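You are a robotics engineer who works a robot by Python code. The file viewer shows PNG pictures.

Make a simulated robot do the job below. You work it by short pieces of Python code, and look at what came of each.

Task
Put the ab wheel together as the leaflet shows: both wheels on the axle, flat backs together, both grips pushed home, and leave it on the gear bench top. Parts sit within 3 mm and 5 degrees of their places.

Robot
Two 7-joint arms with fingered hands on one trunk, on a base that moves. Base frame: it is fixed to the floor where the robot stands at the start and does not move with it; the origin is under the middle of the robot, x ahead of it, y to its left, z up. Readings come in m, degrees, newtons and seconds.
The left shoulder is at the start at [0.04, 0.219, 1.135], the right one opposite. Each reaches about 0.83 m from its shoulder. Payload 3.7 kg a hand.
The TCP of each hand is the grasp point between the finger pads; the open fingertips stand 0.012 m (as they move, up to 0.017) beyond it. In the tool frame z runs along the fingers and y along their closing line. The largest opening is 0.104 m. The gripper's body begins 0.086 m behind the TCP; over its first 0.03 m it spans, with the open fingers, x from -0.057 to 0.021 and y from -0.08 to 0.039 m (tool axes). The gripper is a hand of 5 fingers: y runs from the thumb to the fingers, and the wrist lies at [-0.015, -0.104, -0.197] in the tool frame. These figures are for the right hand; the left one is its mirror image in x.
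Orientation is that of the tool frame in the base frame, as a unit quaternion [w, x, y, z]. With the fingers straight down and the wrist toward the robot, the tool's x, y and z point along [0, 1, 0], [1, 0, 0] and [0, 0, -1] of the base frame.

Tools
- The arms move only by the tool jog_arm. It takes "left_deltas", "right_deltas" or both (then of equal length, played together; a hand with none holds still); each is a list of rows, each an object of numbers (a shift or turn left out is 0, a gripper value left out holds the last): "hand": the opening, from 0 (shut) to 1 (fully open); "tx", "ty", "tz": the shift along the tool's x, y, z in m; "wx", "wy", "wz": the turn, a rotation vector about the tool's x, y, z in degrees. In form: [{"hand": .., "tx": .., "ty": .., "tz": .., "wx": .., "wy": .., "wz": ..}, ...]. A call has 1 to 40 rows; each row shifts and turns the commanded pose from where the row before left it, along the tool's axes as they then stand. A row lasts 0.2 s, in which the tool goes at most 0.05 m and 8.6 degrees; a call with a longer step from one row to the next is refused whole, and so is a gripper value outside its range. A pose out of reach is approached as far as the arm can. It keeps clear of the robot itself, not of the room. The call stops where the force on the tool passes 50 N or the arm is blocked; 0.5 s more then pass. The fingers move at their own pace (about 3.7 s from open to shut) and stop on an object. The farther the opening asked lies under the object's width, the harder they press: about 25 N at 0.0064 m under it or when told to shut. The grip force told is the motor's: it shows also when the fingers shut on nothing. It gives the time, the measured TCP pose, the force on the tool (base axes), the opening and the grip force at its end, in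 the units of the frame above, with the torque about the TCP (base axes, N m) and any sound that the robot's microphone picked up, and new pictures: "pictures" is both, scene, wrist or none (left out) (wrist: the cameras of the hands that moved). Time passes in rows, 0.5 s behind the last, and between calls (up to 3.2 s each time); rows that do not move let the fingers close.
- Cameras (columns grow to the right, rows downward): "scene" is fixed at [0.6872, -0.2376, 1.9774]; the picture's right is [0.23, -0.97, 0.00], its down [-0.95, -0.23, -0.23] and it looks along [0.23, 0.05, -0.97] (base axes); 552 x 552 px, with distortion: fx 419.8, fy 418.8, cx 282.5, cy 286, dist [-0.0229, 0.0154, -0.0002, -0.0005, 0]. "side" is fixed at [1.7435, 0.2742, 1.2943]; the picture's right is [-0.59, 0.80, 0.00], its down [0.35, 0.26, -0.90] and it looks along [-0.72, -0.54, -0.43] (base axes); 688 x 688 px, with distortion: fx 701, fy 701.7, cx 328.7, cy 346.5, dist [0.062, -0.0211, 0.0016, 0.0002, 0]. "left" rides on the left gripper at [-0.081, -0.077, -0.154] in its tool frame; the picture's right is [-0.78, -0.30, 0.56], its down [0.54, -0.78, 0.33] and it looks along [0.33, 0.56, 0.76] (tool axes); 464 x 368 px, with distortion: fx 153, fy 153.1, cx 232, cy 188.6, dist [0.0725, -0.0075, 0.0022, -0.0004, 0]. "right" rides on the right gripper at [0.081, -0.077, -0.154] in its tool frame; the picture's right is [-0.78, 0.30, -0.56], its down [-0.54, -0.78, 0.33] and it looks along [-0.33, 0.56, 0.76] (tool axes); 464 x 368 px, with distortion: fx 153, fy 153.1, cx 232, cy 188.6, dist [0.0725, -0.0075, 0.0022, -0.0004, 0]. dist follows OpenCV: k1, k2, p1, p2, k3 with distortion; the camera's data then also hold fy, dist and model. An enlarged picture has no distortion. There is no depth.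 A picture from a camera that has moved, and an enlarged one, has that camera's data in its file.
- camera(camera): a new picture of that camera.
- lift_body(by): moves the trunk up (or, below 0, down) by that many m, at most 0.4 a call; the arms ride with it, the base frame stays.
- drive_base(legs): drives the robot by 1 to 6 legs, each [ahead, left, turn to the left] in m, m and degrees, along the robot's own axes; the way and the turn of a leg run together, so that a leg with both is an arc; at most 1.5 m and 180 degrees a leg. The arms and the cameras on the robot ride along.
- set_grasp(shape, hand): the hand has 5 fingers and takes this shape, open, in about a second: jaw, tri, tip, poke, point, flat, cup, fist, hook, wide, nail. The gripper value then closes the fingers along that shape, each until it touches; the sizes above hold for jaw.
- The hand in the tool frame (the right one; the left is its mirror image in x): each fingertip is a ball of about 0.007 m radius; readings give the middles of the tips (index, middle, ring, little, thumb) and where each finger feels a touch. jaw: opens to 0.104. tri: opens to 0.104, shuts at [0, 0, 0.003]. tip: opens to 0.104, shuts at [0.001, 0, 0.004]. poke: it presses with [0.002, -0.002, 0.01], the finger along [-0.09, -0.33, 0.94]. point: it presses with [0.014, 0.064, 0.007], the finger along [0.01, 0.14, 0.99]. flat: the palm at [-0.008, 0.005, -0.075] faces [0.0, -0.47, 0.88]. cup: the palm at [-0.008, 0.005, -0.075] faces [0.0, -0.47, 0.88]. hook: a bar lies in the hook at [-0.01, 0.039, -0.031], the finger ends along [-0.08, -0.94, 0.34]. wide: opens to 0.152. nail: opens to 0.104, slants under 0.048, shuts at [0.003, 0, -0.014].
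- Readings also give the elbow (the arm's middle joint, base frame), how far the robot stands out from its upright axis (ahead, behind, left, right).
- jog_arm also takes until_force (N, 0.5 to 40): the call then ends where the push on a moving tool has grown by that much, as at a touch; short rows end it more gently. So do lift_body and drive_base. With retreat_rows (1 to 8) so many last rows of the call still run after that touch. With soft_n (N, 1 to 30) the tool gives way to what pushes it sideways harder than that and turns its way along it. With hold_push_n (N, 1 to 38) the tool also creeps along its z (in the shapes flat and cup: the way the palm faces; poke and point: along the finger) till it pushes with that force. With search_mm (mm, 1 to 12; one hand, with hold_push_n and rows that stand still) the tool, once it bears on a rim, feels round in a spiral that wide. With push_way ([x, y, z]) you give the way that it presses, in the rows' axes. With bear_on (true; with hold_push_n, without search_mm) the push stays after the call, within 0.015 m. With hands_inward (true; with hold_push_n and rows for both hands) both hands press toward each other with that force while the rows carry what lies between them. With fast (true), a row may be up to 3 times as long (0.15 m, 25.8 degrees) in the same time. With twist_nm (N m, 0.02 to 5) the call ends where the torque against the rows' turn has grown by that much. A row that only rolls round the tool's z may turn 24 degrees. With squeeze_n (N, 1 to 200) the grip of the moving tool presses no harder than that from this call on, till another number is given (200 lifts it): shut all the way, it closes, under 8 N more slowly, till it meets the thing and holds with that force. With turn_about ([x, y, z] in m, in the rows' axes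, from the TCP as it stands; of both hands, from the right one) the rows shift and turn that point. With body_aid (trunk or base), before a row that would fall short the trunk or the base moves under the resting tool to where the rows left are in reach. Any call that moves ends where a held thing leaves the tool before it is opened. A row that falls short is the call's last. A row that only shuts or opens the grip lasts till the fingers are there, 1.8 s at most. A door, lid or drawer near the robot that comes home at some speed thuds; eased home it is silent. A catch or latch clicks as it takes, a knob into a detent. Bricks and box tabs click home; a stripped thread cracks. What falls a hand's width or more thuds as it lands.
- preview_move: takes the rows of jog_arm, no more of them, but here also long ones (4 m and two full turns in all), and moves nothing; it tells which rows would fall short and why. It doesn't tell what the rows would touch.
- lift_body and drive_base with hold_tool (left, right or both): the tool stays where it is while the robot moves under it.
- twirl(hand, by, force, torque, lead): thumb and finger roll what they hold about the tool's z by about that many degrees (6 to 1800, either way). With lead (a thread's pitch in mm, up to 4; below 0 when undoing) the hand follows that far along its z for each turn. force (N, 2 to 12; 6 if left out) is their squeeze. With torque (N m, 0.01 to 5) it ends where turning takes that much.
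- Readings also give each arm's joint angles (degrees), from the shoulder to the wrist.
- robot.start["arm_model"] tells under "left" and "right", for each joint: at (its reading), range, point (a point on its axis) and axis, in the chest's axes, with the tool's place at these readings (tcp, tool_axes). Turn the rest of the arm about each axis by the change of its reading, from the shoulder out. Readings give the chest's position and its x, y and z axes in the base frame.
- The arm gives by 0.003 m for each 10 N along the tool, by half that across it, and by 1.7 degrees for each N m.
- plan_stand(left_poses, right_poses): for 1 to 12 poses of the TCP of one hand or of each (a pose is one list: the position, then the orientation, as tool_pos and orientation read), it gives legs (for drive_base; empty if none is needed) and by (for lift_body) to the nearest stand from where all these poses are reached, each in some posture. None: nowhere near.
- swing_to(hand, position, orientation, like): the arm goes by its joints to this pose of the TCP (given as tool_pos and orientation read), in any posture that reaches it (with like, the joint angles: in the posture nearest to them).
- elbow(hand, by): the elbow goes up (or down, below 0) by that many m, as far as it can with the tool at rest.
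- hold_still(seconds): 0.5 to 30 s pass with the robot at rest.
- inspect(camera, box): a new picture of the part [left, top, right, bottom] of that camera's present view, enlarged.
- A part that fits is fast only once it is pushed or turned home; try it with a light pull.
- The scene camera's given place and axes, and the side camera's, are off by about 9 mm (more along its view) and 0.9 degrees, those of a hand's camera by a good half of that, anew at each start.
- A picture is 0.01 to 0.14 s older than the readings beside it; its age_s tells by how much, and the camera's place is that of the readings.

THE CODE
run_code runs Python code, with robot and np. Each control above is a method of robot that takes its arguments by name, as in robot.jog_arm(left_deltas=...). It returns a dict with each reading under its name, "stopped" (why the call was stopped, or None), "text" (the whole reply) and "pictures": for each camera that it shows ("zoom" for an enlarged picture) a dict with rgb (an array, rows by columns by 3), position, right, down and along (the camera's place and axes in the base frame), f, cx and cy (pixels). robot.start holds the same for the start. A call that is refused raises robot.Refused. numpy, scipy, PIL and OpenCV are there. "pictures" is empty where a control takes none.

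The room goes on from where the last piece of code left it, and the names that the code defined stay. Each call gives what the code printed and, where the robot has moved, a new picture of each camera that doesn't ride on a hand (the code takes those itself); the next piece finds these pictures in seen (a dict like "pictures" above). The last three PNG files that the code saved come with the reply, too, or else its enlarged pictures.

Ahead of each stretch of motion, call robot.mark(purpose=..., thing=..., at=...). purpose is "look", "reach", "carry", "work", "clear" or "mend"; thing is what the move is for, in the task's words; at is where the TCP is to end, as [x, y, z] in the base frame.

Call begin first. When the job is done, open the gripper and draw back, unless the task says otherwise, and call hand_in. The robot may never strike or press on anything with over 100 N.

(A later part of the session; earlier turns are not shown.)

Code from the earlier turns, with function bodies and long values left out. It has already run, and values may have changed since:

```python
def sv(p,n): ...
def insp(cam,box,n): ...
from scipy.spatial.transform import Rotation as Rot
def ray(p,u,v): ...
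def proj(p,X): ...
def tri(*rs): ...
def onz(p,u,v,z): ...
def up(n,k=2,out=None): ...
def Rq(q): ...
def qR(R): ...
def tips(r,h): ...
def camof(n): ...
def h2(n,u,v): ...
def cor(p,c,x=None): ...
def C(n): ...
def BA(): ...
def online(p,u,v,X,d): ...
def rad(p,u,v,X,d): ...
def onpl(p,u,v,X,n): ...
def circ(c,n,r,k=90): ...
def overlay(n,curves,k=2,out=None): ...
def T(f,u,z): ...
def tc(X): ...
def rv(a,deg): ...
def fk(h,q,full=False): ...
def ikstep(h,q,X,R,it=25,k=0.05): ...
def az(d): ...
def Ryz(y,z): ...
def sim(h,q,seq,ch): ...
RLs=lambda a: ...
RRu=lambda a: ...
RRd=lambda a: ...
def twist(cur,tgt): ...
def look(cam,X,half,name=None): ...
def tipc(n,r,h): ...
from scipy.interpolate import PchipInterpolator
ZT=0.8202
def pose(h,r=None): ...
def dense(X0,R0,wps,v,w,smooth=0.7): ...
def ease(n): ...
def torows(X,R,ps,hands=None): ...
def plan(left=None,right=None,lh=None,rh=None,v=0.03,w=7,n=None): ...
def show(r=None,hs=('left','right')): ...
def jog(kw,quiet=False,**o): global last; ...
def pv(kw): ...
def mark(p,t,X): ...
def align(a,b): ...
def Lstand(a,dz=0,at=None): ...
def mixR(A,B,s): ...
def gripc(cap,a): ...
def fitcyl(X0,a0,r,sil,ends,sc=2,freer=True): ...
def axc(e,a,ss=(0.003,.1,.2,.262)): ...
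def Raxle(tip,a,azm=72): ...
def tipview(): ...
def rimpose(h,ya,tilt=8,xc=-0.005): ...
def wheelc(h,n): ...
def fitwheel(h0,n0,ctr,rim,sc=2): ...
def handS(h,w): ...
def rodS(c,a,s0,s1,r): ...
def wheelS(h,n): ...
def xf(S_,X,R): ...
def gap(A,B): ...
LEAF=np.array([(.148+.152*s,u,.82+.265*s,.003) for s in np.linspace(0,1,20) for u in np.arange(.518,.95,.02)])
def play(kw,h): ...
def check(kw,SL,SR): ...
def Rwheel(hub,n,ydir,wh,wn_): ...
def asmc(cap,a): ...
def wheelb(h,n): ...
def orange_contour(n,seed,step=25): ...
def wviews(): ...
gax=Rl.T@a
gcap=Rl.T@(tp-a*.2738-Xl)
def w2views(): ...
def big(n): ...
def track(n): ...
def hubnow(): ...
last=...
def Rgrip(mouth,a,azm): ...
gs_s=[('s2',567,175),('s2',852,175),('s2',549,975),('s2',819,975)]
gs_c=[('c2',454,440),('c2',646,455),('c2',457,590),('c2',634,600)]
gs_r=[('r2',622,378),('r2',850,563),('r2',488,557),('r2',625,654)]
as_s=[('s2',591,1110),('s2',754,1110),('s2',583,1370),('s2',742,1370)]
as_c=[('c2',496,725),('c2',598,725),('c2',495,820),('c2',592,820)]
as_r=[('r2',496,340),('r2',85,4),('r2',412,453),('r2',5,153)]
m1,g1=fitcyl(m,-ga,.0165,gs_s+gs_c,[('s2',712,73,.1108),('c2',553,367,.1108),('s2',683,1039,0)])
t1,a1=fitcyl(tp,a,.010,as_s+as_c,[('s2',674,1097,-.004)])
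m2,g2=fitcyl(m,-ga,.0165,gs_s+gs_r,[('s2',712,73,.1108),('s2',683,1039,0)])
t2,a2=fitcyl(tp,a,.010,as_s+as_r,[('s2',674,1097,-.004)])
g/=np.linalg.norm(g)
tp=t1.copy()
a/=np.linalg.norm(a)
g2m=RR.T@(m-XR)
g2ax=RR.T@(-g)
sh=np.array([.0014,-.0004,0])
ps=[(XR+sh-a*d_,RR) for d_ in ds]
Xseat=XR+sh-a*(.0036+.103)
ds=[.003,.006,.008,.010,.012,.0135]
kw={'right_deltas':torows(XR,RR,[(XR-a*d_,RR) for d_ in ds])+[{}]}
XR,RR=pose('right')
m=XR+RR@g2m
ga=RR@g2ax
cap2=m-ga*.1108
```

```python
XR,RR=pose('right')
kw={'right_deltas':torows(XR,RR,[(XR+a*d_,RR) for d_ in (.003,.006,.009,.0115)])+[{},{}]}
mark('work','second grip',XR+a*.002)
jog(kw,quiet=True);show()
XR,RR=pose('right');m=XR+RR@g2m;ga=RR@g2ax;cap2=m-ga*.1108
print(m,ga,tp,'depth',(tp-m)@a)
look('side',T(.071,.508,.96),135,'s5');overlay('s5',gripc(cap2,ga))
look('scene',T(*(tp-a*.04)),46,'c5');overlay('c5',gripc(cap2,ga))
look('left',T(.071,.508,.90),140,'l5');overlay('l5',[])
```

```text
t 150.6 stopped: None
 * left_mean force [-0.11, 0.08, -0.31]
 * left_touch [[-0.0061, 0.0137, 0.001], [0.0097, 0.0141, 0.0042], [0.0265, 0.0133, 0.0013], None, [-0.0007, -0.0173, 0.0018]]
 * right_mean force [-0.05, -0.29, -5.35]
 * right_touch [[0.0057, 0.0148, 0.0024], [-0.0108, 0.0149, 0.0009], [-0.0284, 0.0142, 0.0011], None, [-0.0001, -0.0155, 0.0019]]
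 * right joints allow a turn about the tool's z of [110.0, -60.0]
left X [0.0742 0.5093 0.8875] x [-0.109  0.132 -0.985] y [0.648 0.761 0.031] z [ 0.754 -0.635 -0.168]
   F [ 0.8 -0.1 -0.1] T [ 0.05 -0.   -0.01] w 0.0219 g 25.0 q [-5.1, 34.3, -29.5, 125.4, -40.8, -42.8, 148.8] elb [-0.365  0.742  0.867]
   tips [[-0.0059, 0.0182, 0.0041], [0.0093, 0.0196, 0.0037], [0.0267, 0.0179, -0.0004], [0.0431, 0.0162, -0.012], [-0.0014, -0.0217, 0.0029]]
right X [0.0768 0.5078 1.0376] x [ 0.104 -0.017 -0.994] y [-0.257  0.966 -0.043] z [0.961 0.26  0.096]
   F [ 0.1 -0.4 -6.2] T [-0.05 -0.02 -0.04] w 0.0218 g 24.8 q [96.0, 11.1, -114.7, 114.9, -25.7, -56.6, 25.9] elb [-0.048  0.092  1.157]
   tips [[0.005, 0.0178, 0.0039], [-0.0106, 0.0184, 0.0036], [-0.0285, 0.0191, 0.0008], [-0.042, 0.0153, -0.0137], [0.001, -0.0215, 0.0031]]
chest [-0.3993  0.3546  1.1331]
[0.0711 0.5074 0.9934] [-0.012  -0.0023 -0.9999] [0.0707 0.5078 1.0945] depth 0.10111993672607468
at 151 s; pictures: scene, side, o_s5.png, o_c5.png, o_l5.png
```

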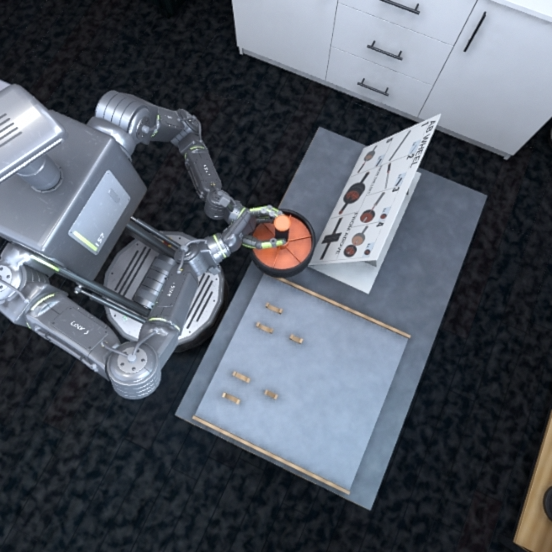

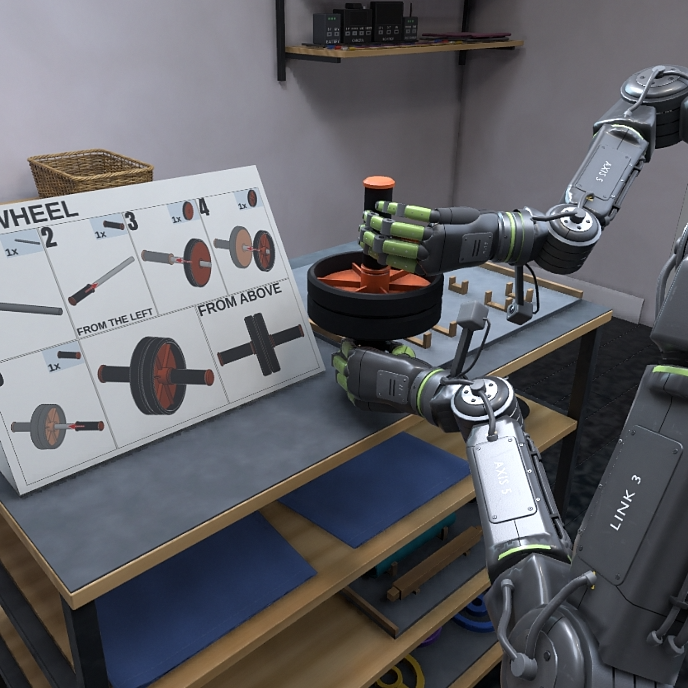

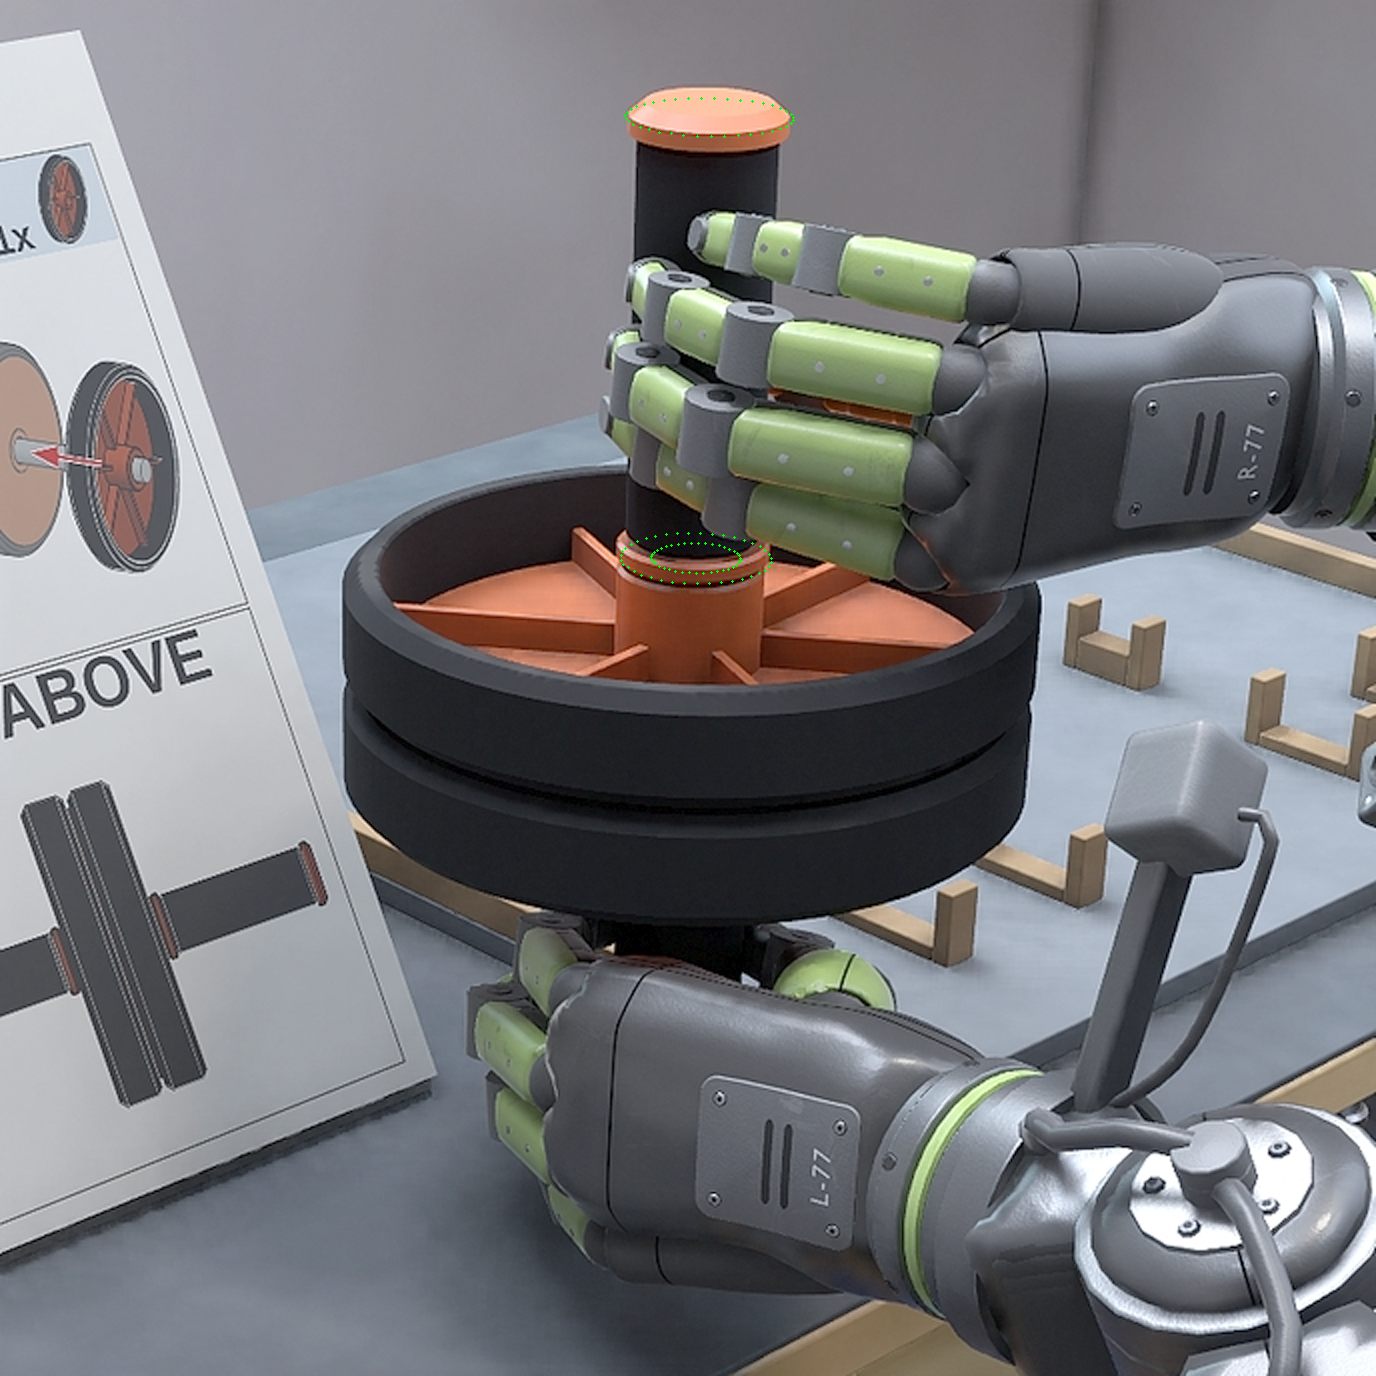

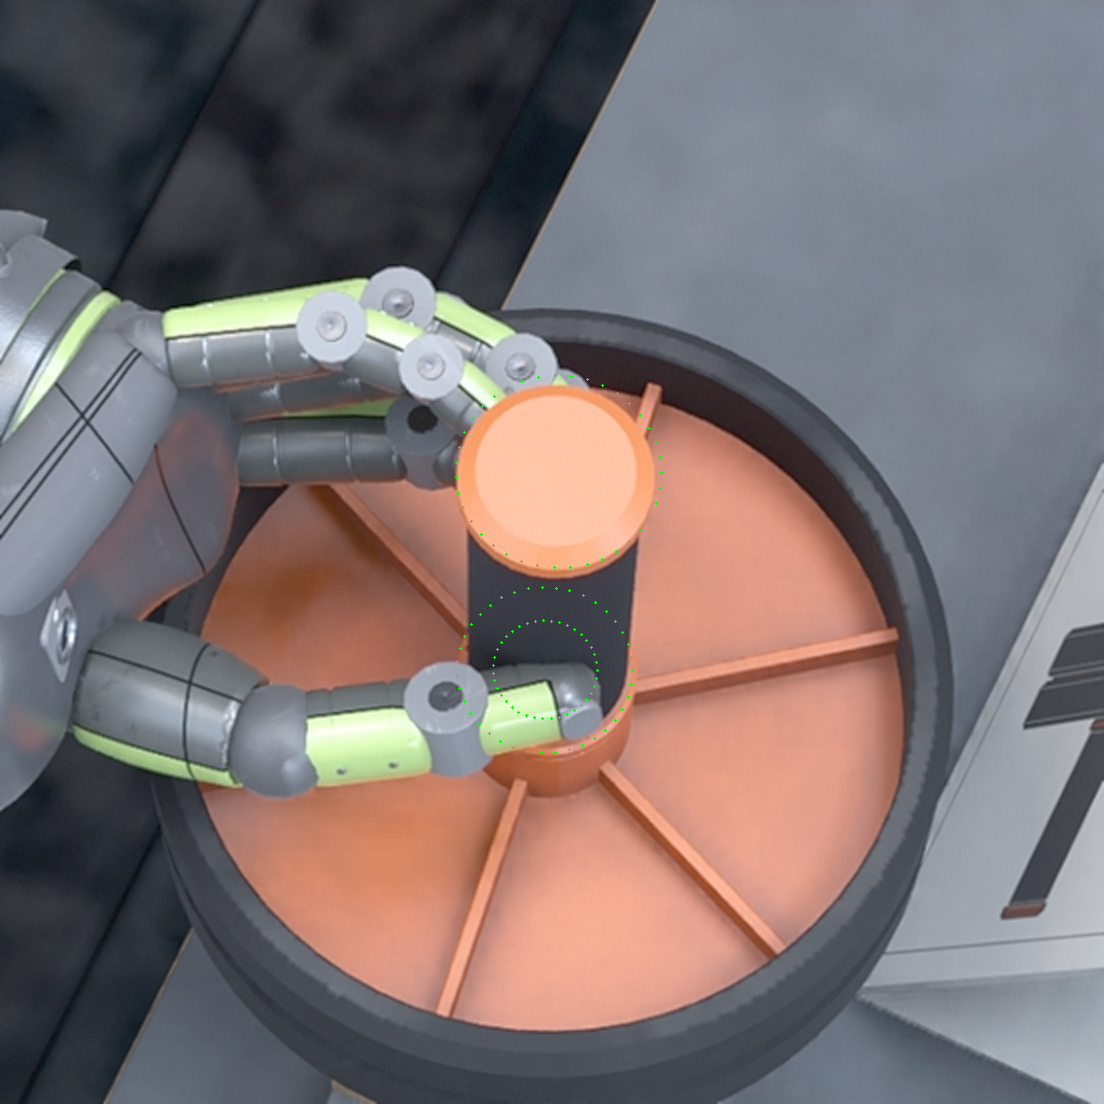

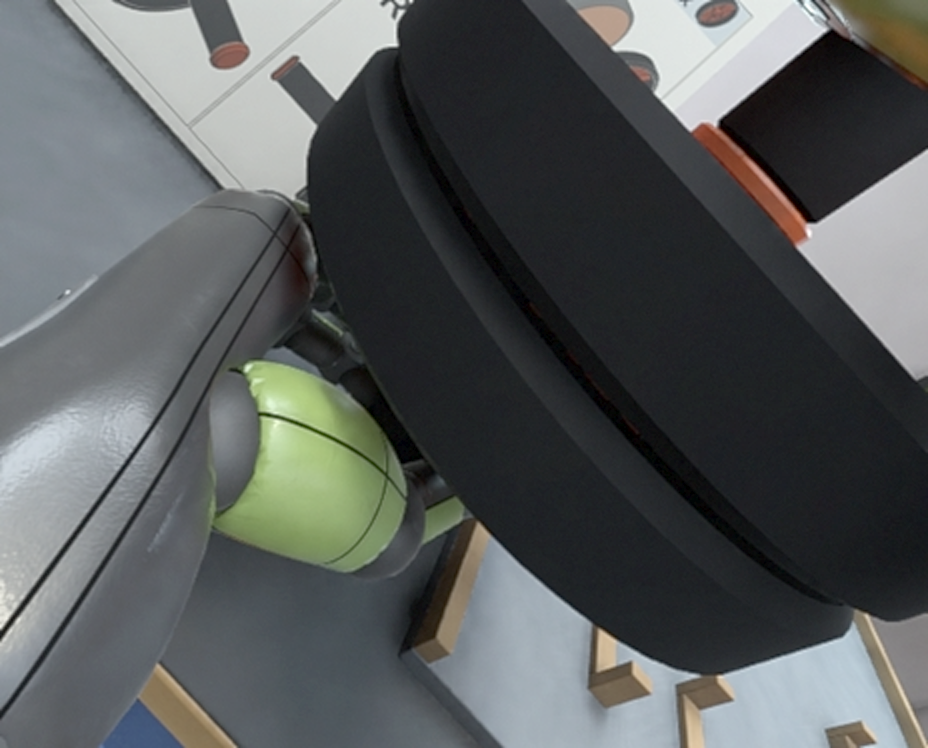

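```python
XL,RL=pose('left');XR,RR=pose('right')
top,a_=fitcyl([.071,.508,1.103],[0,0,1],.0165,[('s5',636,152),('s5',779,152),('s5',625,520),('c5',467,545),('c5',637,545),('c5',469,650),('c5',628,660)],[('s5',711,101,0),('c5',556,471,0)])
capL=XL+RL@gcap;print(capL,RL@gax)
a=top-capL;Ltot=np.linalg.norm(a);a/=Ltot;print(a,Ltot)
c0=(top+capL)/2;print(c0)
print({h:[j['range'] for j in robot.start['arm_model'][h]['joints']] if 'joints' in robot.start['arm_model'][h] else robot.start['arm_model'][h] for h in ('left','right')})
print(LEAF.min(0),LEAF.max(0))
```

```text
fit [0.0726 0.5066 1.1034] [ 0.0164 -0.0222  0.9996] r 0.0164 res [ 0.4 -0.4 -0.1  0.4 -0.4 -0.1  0.2 -0.1 -0.1  0.1 -0.4  0.2  0.1]
[0.0708 0.5072 0.8214] [0.0014 0.0025 1.    ]
[ 0.0065 -0.002   1.    ] 0.2820354149906915
[0.0717 0.5069 0.9624]
{'left': {'at': [64.1, 15.38, -43.82, 101.56, 31.01, -109.46, 48.64], 'range': [[-66.0, 170.0], [-23.0, 147.0], [-147.0, 147.0], [2.0, 144.0], [-164.0, 164.0], [-115.0, 115.0], [-172.0, 172.0]], 'point': [[0.038, 0.1524, 0.0004], [0.038, 0.2209, 0.0003], [0.1206, 0.2461, -0.0397], [0.3229, 0.2915, -0.1215], [0.3696, 0.2278, -0.0672], [0.4284, 0.0872, 0.0609], [0.4616, 0.0871, 0.0171]], 'axis': [[0.0, -1.0, 0.0015], [0.4352, 0.0014, 0.9003], [-0.8681, -0.2646, 0.42], [-0.129, -0.6968, -0.7056], [-0.2957, 0.7062, -0.6433], [-0.5982, -0.6619, -0.4517], [-0.6037, 0.0017, 0.7972]], 'slides': [False, False, False, False, False, False, False], 'tcp': [0.5333, 0.0718, -0.136], 'tool_axes': [[-0.0001, 1.0, -0.0022], [1.0, 0.0001, 0.0024], [0.0024, -0.0022, -1.0]]}, 'right': {'at': [54.34, 70.52, -9.5, 119.31, 77.56, -106.4, 32.03], 'range': [[-66.0, 170.0], [-23.0, 147.0], [-147.0, 147.0], [2.0, 144.0], [-164.0, 164.0], [-115.0, 115.0], [-172.0, 172.0]], 'point': [[0.038, -0.1489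, 0.0009], [0.038, -0.2174, 0.001], [0.0638, -0.3071, -0.0173], [0.138, -0.5154, -0.0458], [0.1944, -0.4835, 0.0248], [0.2895, -0.3818, 0.1671], [0.3227, -0.3819, 0.1232]], 'axis': [[0.0, -1.0, 0.0015], [-0.5816, -0.0013, -0.8135], [0.2712, -0.9431, -0.1925], [-0.6604, -0.3278, 0.6756], [0.4777, 0.5107, 0.7148], [0.4235, -0.8468, 0.3219], [0.6035, -0.0013, -0.7974]], 'slides': [False, False, False, False, False, False, False], 'tcp': [0.3943, -0.3671, -0.03], 'tool_axes': [[-0.0007, 1.0, -0.0022], [1.0, 0.0007, 0.0021], [0.0021, -0.0022, -1.0]]}}
[0.148 0.518 0.82  0.003] [0.3   0.938 1.085 0.003]
at 151 s; pictures: none, as the robot has not moved
```

```python
ASM=np.r_[rodS(capL,a,0,Ltot,.0192),wheelS(c0+a*.029,a),wheelS(c0,a)]
ASM_L=np.c_[(ASM[:,:3]-XL)@RL,ASM[:,3]]
SL=np.r_[handS('left',.022),ASM_L];SR=handS('right',.022)
def sst(x): x=np.clip(x,0,1);return x*x*(3-2*x)
def setdown(phi,ce,n=22,hover=.010,lift=.035,back=.02,relax=.0035,mode=0):
    Rtot=rv([0,1,0],phi)@align(a,np.array([0,-1.,0]))
    e=ease(n);PL=[];PR=[];cs=[]
    for s in e:
        sr=np.clip((s-.04)/.88,0,1);sr=.5*sr+.5*sst(sr)
        if mode==0: Q=mixR(np.eye(3),Rtot,sr)
        else: Q=mixR(np.eye(3),align(a,np.array([0,-1.,0])),sr)@rv(-a,phi*sr)
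        z=PchipInterpolator([0,.16,.4,1],[c0[2],c0[2]+lift*.85,c0[2]+lift*.9,ce[2]+hover])(min(s,1))
        c=c0+(ce-c0)*sst((s-.03)/.9);c[2]=z;c[0]-=back*np.sin(np.pi*sst(s))
        cs.append(c)
        PL.append((c+Q@(XL-c0),Q@RL));PR.append((c+Q@(XR-a*relax*sst(s/.6)-c0),Q@RR))
    print('turn',np.degrees(Rot.from_matrix(Rtot).magnitude()).round(0),'L',PL[-1][0].round(3),PL[-1][1][:,2].round(2),'R',PR[-1][0].round(3),PR[-1][1][:,2].round(2))
    return {'left_deltas':torows(XL,RL,PL),'right_deltas':torows(XR,RR,PR)},PL,PR
ce=np.array([.085,.56,ZT+.0845]);ch=tc(last['chest position'])
for phi in (40,55,70):
    kw,PL,PR=setdown(phi,ce)
    pv(kw);check(kw,SL,SR)
    for h,Pp in (('left',PL),('right',PR)):
        sim(h,np.array(last[h+'_joint angles']),[(h+str(i),*Pp[i]) for i in (7,12,17,21)],ch)
```

```text
turn 97.0 L [0.089 0.635 0.914] [ 0.16  0.16 -0.97] R [0.089 0.488 0.913] [ 0.9  -0.1  -0.42]
22 rows: every row is in reach
gap [-8 -8 -8 -8 -7 -7 -7 -7 -7 -7 -7 -7 -7 -7 -7 -7 -7 -7 -7 -7 -7 -7]
leaf [52 56 62 67 69 71 72 74 75 75 73 70 66 59 53 46 38 31 24 18 15 14]
zl [816 823 833 843 846 850 854 861 868 877 886 894 900 892 884 875 867 857 847 838 832 830]
zr [910 917 924 928 924 920 915 911 909 907 905 904 903 902 901 899 890 880 869 860 854 852]
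left7    [ -5  41  -9 139   6 -55  93] turn 30 err 0.0 0.0 end 0.0 elb [-0.36  0.78  0.89] wr [-0.15  0.62  1.01]
left12   [ 19  63 -19 136  32 -70  71] turn 35 err 0.0 0.0 end 0.0 elb [-0.3   0.86  1.  ] wr [-0.11  0.65  1.09]
left17   [ 49  62 -45 126  37 -82  50] turn 28 err 0.0 0.0 end 0.0 elb [-0.23  0.85  1.04] wr [-0.05  0.63  1.11]
left21   [ 52  62 -53 124  35 -79  51] turn 3 err 0.0 0.0 end 0.0 elb [-0.23  0.85  1.04] wr [-0.05  0.62  1.09]
right7   [ 53  12 -78 116 -38 -55  10] turn 30 err 0.0 0.0 end 0.0 elb [-0.11  0.09  0.95] wr [-0.12  0.38  1.03]
right12  [ 31  -2 -69 106 -66 -60  36] turn 35 err 0.0 0.0 end 0.0 elb [-0.19  0.16  0.87] wr [-0.14  0.43  0.98]
right17  [ 27 -10 -70  90 -76 -74  67] turn 28 err 0.0 0.0 end 0.0 elb [-0.21  0.21  0.86] wr [-0.14  0.48  0.93]
right21  [ 26 -10 -71  85 -78 -75  75] turn 3 err 0.0 0.0 end 0.0 elb [-0.22  0.21  0.86] wr [-0.13  0.49  0.9 ]
turn 102.0 L [0.089 0.635 0.914] [-0.09  0.16 -0.98] R [0.088 0.488 0.912] [ 0.76 -0.1  -0.64]
22 rows: every row is in reach
gap [-8 -8 -8 -8 -7 -7 -7 -7 -7 -7 -7 -7 -7 -7 -7 -7 -7 -7 -7 -7 -7 -7]
leaf [52 56 62 66 68 70 72 73 75 75 73 70 66 60 53 46 38 31 23 18 15 14]
zl [816 823 833 843 846 850 855 861 869 878 887 895 899 892 884 876 867 857 847 837 831 829]
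zr [910 917 925 930 929 926 925 924 925 927 929 932 935 937 939 940 933 918 904 894 888 886]
left7    [ -3  46 -10 138  14 -57  94] turn 32 err 0.0 0.0 end 0.0 elb [-0.35  0.8   0.91] wr [-0.14  0.63  1.02]
left12   [ 33  67 -28 131  49 -73  69] turn 38 err 0.0 0.0 end 0.0 elb [-0.27  0.86  1.03] wr [-0.08  0.66  1.12]
left17   [ 67  60 -60 116  55 -86  47] turn 30 err 0.0 0.0 end 0.0 elb [-0.2   0.84  1.08] wr [-0.01  0.63  1.14]
left21   [ 72  59 -70 114  54 -83  47] turn 4 err 0.0 0.0 end 0.0 elb [-0.19  0.84  1.08] wr [0.   0.62 1.12]
right7   [ 55  10 -78 116 -32 -61   7] turn 32 err 0.0 0.0 end 0.0 elb [-0.1   0.1   0.96] wr [-0.12  0.38  1.04]
right12  [ 35  -5 -68 108 -52 -70  26] turn 38 err 0.0 0.0 end 0.0 elb [-0.17  0.18  0.88] wr [-0.14  0.44  1.02]
right17  [ 30 -12 -67  95 -58 -81  54] turn 30 err 0.0 0.0 end 0.0 elb [-0.2   0.22  0.87] wr [-0.13  0.48  0.99]
right21  [ 29 -12 -67  91 -59 -81  61] turn 4 err 0.0 0.0 end 0.0 elb [-0.21  0.22  0.87] wr [-0.13  0.49  0.96]
turn 109.0 L [0.088 0.635 0.913] [-0.34  0.16 -0.92] R [0.088 0.488 0.911] [ 0.57 -0.1  -0.82]
22 rows: every row is in reach
gap [-8 -8 -8 -8 -7 -7 -7 -7 -7 -7 -7 -7 -7 -7 -7 -7 -7 -7 -7 -7 -7 -7]
leaf [52 56 62 66 68 70 71 73 75 75 73 71 66 60 53 46 38 31 24 18 15 14]
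zl [816 823 833 843 846 850 855 862 870 879 888 897 899 892 884 875 867 857 847 838 832 830]
zr [910 917 926 933 933 933 935 938 942 948 955 961 967 973 963 948 934 920 906 897 891 889]
left7    [  0  51 -10 138  23 -57  95] turn 34 err 0.0 0.0 end 0.0 elb [-0.34  0.82  0.93] wr [-0.13  0.64  1.03]
left12   [ 46  67 -37 124  63 -77  64] turn 40 err 0.0 0.0 end 0.0 elb [-0.25  0.86  1.05] wr [-0.05  0.67  1.14]
left17   [ 81  55 -74 103  71 -90  41] turn 32 err 0.0 0.0 end 0.0 elb [-0.17  0.82  1.11] wr [0.05 0.63 1.16]
left21   [ 85  53 -83 100  71 -87  40] turn 4 err 0.0 0.0 end 0.0 elb [-0.16  0.82  1.12] wr [0.06 0.62 1.13]
right7   [ 58   8 -77 116 -25 -67   5] turn 34 err 0.0 0.0 end 0.0 elb [-0.09  0.11  0.97] wr [-0.12  0.39  1.06]
right12  [ 40  -9 -66 107 -40 -81  21] turn 40 err 0.0 0.0 end 0.0 elb [-0.15  0.2   0.9 ] wr [-0.13  0.45  1.06]
right17  [ 37 -15 -63  96 -40 -91  47] turn 32 err 0.0 0.0 end 0.0 elb [-0.17  0.24  0.9 ] wr [-0.11  0.49  1.04]
right21  [ 35 -14 -64  93 -40 -91  54] turn 4 err 0.0 0.0 end 0.0 elb [-0.18  0.23  0.89] wr [-0.11  0.49  1.01]
at 151 s; pictures: scene, side
```

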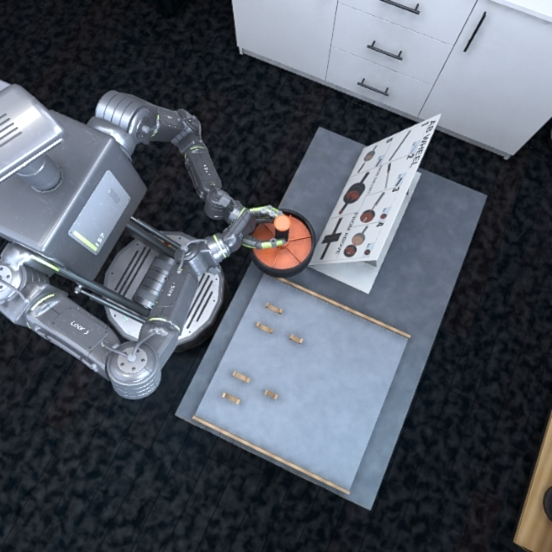

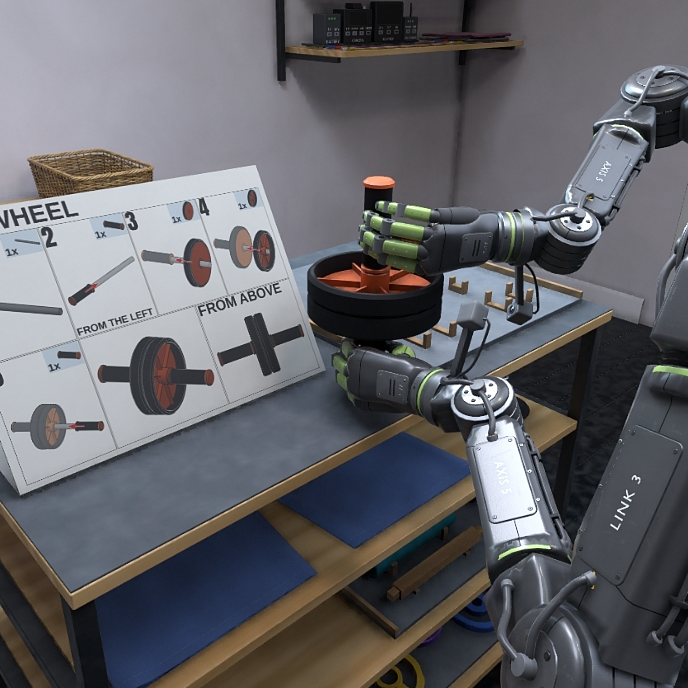

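```python
ce=np.array([.085,.545,ZT+.0845])
kw,PL,PR=setdown(55,ce,n=24,hover=.011,relax=.0025,lift=.03,back=.012)
PR=[(X-np.array([0,0,.0025])*sst((i+1)/3),R) for i,(X,R) in enumerate(PR)]
kw={'left_deltas':torows(XL,RL,PL),'right_deltas':torows(XR,RR,PR)}
cL=RL.T@(c0-XL);aL=RL.T@a
if pv(kw):
    check(kw,SL,SR)
    mark('carry','ab wheel',PR[-1][0]-np.array([0,0,.01]))
    jog(kw)
    XL,RL=pose('left');XR,RR=pose('right')
    c1=XL+RL@cL;a1=RL@aL;print(c1,a1,XR+RR@g2m,RR@g2ax)
    cv=wheelc(c1+a1*.029,a1)+wheelc(c1-a1*.029,-a1)+gripc(c1-a1*Ltot/2,a1)+gripc(c1+a1*Ltot/2,-a1)
    look('side',T(*c1),135,'s6');overlay('s6',cv)
    look('scene',T(*c1),70,'c6');overlay('c6',cv)
```

```text
turn 102.0 L [0.089 0.62  0.915] [-0.09  0.16 -0.98] R [0.088 0.472 0.913] [ 0.76 -0.1  -0.64]
24 rows: every row is in reach
gap [-7 -7 -7 -7 -7 -7 -7 -8 -8 -8 -8 -8 -8 -8 -8 -8 -8 -8 -8 -8 -8 -8 -8 -8]
leaf [52 55 59 63 64 65 65 66 66 66 66 65 62 58 54 50 44 39 33 28 22 18 15 14]
zl [815 821 829 837 841 844 847 852 859 866 874 883 890 897 890 884 877 870 862 854 845 837 832 830]
zr [909 913 919 923 923 921 919 918 918 919 921 923 926 929 931 933 935 936 924 911 899 891 886 885]
t 155.7 stopped: None
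 * left_touch [[-0.0057, 0.0153, 0.002], [0.0096, 0.0139, 0.0049], [0.0273, 0.0131, -0.0007], None, [-0.0012, -0.017, 0.0023]]
 * right_touch [[0.008, 0.0142, 0.0029], [-0.0104, 0.0148, 0.0016], [-0.0267, 0.0142, 0.0007], None, [0.0006, -0.0159, 0.0021]]
 * left joints allow a turn about the tool's z of [200.0, -140.0]
 * right joints allow a turn about the tool's z of [30.0, -180.0]
left X [0.088  0.6195 0.9131] x [0.054 0.986 0.16 ] y [ 0.994 -0.037 -0.104] z [-0.096  0.164 -0.982]
   F [-0.9  4.8 -4.4] T [0.02 0.   0.04] w 0.0219 g 25.5 q [58.9, 53.6, -53.3, 114.6, 48.5, -91.9, 42.8] elb [-0.182  0.816  1.042]
   tips [[-0.0059, 0.0182, 0.0041], [0.0113, 0.0193, 0.0044], [0.0285, 0.0181, 0.0005], [0.0431, 0.0162, -0.012], [-0.0014, -0.0217, 0.0029]]
right X [0.0899 0.4701 0.9104] x [ 0.058  0.994 -0.095] y [0.65  0.035 0.759] z [ 0.758 -0.106 -0.644]
   F [ 1.3 -5.5 -3. ] T [ 0.14 -0.   -0.13] w 0.0211 g 25.1 q [51.3, -4.4, -88.4, 94.8, -36.3, -100.0, 78.1] elb [-0.115  0.179  0.942]
   tips [[0.0076, 0.0178, 0.0043], [-0.0106, 0.0184, 0.0036], [-0.0285, 0.0191, 0.0008], [-0.042, 0.0153, -0.0137], [0.0003, -0.021, 0.0028]]
chest [-0.3978  0.355   1.134 ]
[0.0841 0.5447 0.9142] [-0.0043 -1.     -0.0019] [0.0868 0.5144 0.9149] [0.0038 1.     0.009 ]
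at 156 s; pictures: scene, side, o_s6.png, o_c6.png
```

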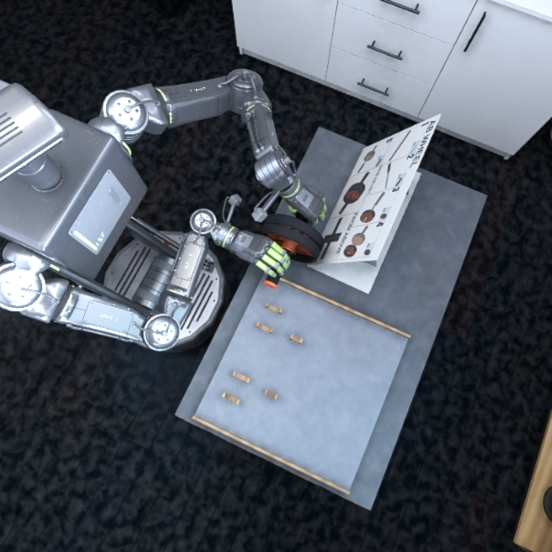

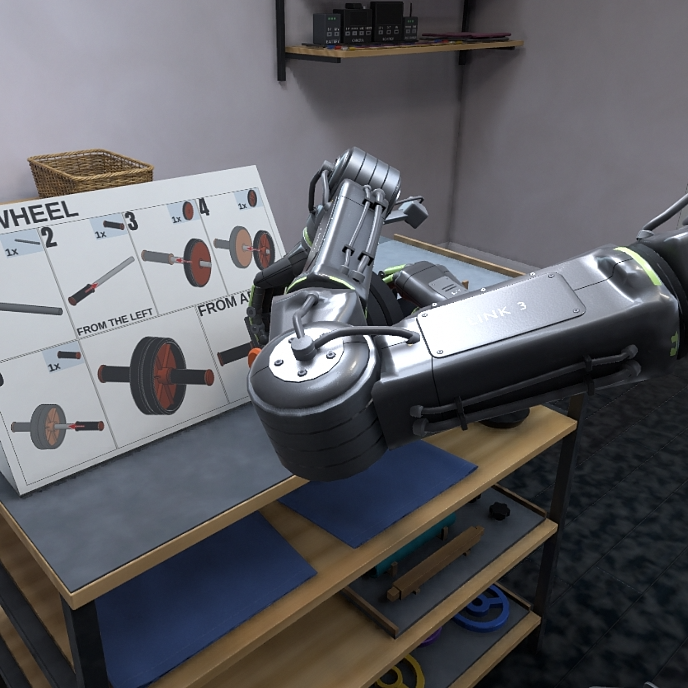

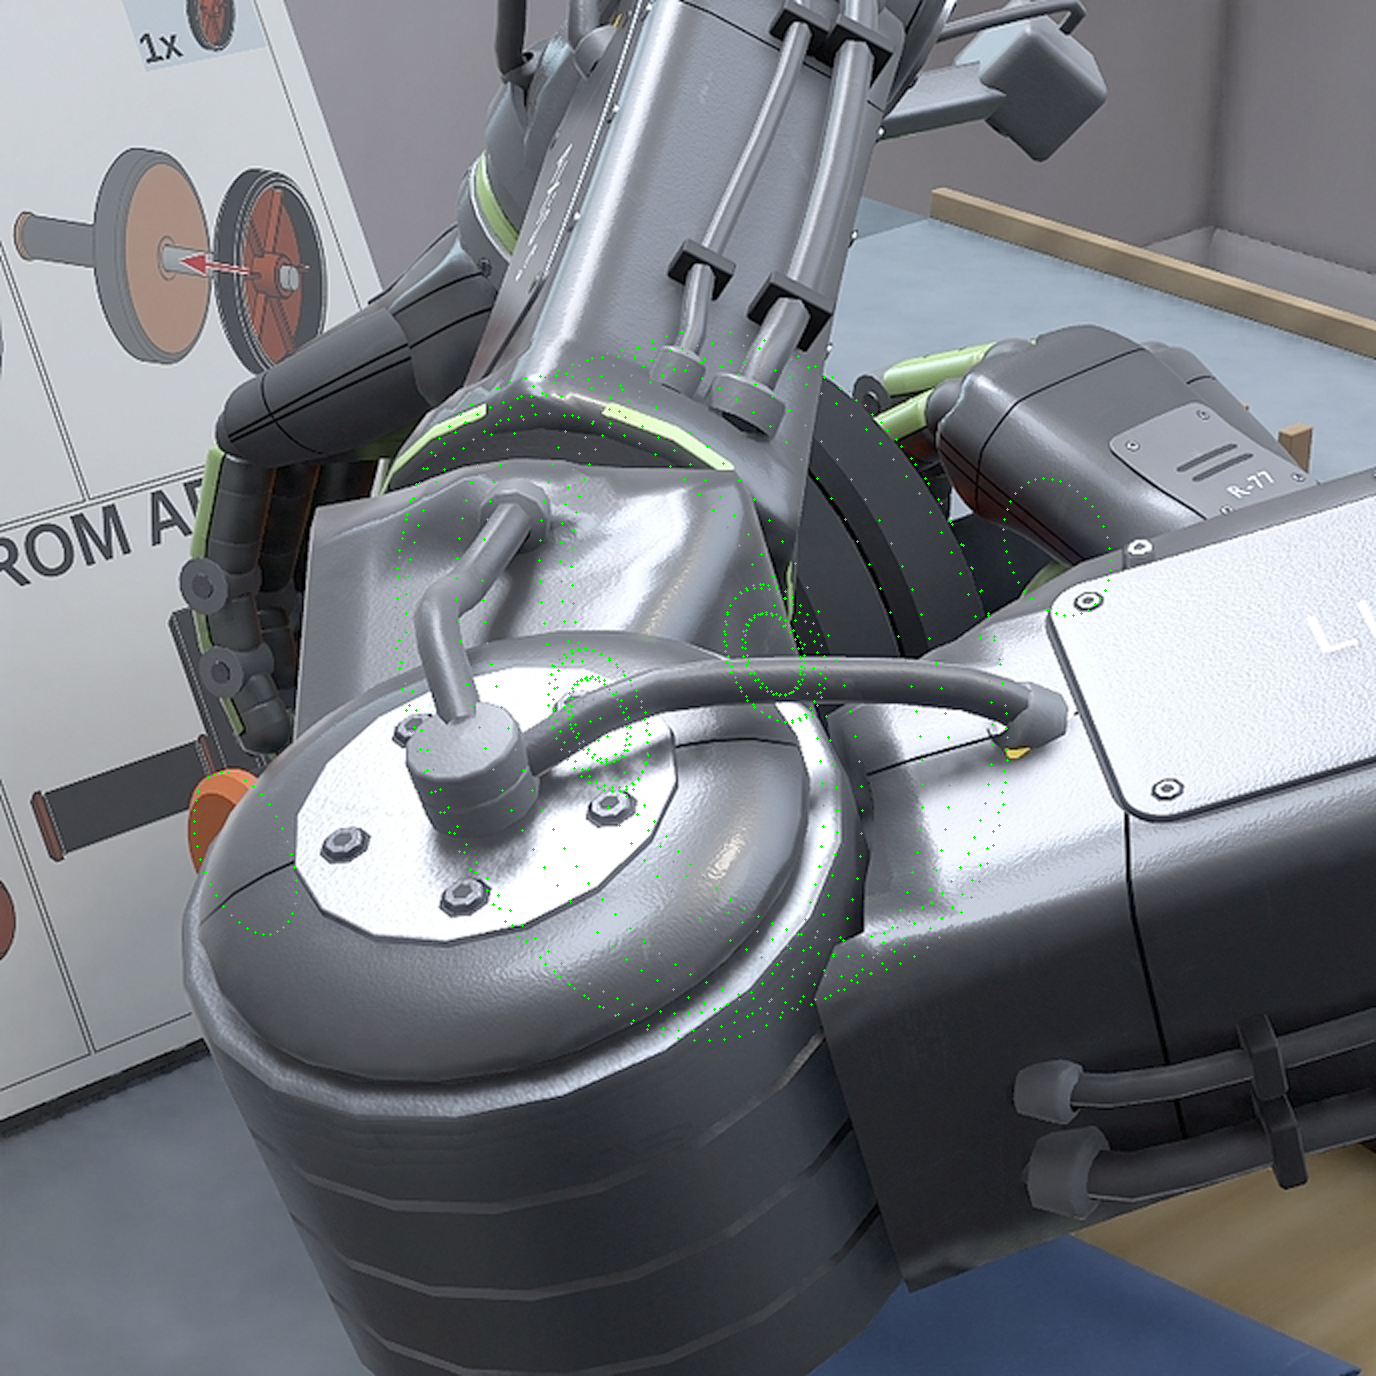

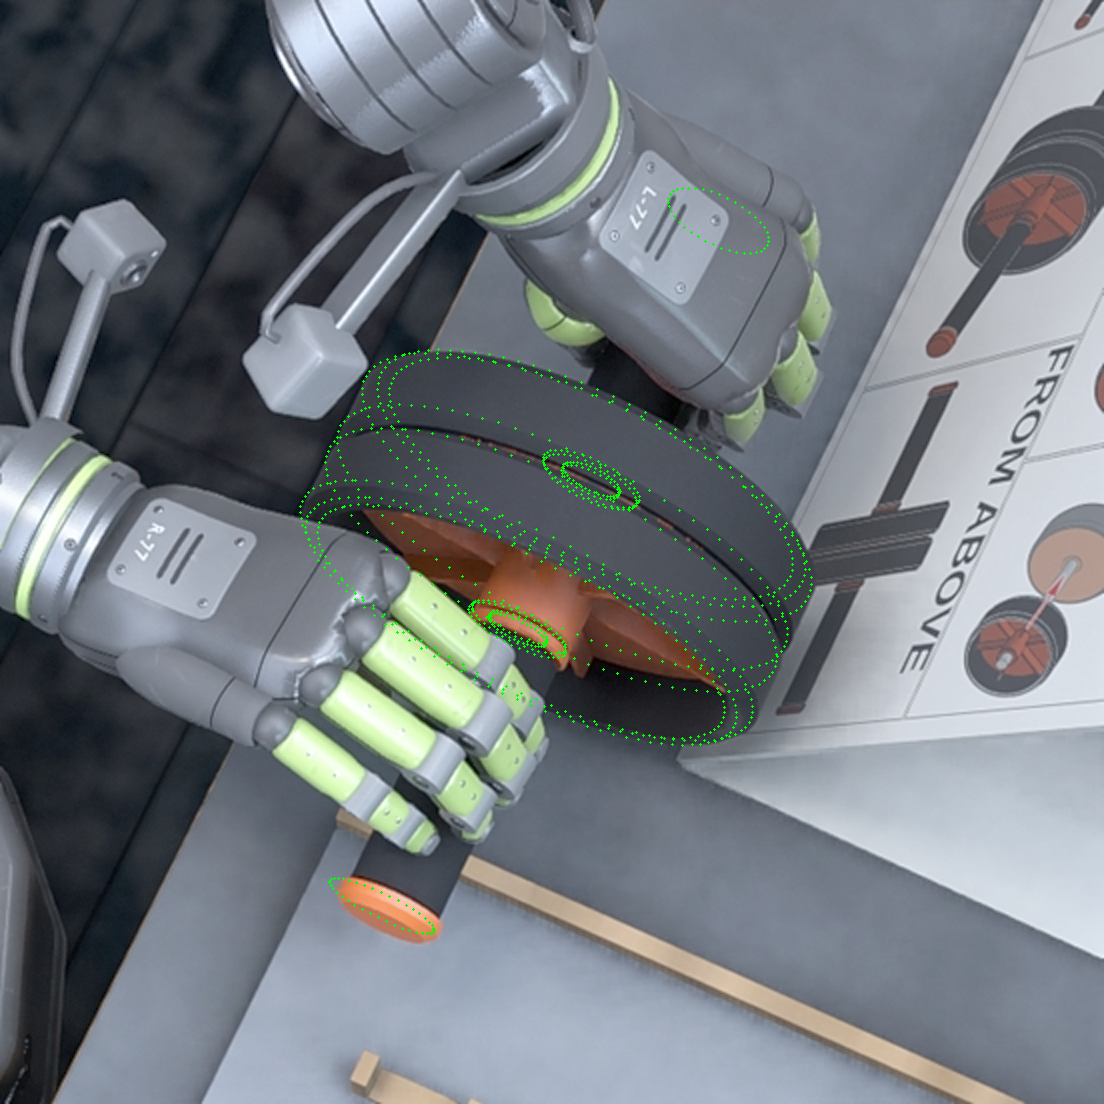

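```python
XL,RL=pose('left');XR,RR=pose('right')
ss=[.3,.58,.78,.9,1]
dL=np.array([0,.0015,-.0135]);dR_=np.array([0,-.0015,-.012])
kw={'left_deltas':torows(XL,RL,[(XL+dL*s,RL) for s in ss])+[{},{}],'right_deltas':torows(XR,RR,[(XR+dR_*s,RR) for s in ss])+[{},{}]}
mark('carry','ab wheel',XR+dR_*.85)
jog(kw,until_force=6)
XL,RL=pose('left');XR,RR=pose('right')
c1=XL+RL@cL;a1=RL@aL;print(c1,a1,XR+RR@g2m,RR@g2ax)
cv=wheelc(c1+a1*.029,a1)+wheelc(c1-a1*.029,-a1)+gripc(c1-a1*Ltot/2,a1)+gripc(c1+a1*Ltot/2,-a1)
look('scene',T(*c1),70,'c6');overlay('c6',cv)
look('left',T(*c1),130,'l6');overlay('l6',[])
look('right',T(*c1),130,'r6');overlay('r6',[])
```

```text
t 157.6 stopped: stopped in row 7 (left hand): the force on the tool changed by as much as was asked; the commanded pose now lies on the row's line, as far along as the tool got
 * left_mean force [3.43, 0.98, 1.85]
 * left_touch [[-0.0062, 0.0151, 0.0014], [0.0108, 0.0152, 0.0042], [0.0269, 0.0127, 0.0005], None, [-0.0006, -0.0171, 0.0017]]
 * right_mean force [-3.49, -0.28, 5.58]
 * right_touch [[0.0067, 0.0149, 0.0033], [-0.0108, 0.0156, 0.0021], [-0.0272, 0.0156, 0.0007], None, [0.0001, -0.016, 0.0014]]
 * left joints allow a turn about the tool's z of [200.0, -140.0]
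 * right joints allow a turn about the tool's z of [30.0, -190.0]
 * stopped in row 7 (left hand) the force on the tool changed by as much as was asked; the commanded pose now lies on the row's line, as far along as the tool got
left X [0.0891 0.6222 0.9036] x [0.055 0.986 0.158] y [ 0.994 -0.04  -0.1  ] z [-0.092  0.163 -0.982]
   F [-0.5  1.5 -0.3] T [ 0.    0.   -0.02] w 0.0218 g 25.3 q [58.7, 54.3, -54.8, 114.3, 48.1, -89.6, 43.2] elb [-0.186  0.819  1.04 ]
   tips [[-0.0059, 0.0182, 0.0041], [0.0113, 0.0193, 0.0044], [0.0273, 0.0183, 0.0004], [0.0431, 0.0162, -0.012], [-0.0014, -0.0217, 0.0029]]
right X [0.0888 0.4704 0.9026] x [ 0.057  0.994 -0.093] y [0.647 0.034 0.762] z [ 0.761 -0.104 -0.641]
   F [ 0.2 -3.4  1.7] T [ 0.02  0.   -0.07] w 0.0211 g 25.5 q [51.2, -4.4, -89.7, 93.8, -36.4, -100.0, 79.9] elb [-0.114  0.181  0.933]
   tips [[0.0068, 0.0177, 0.0037], [-0.0106, 0.0184, 0.0036], [-0.0265, 0.0185, 0.0015], [-0.042, 0.0153, -0.0137], [0.0009, -0.0202, 0.0033]]
chest [-0.3999  0.3556  1.1353]
[0.085  0.5473 0.9048] [-0.0065 -1.     -0.0001] [0.0857 0.5147 0.9072] [0.0027 0.9999 0.0111]
at 158 s; pictures: scene, side, o_c6.png, o_l6.png, o_r6.png
```

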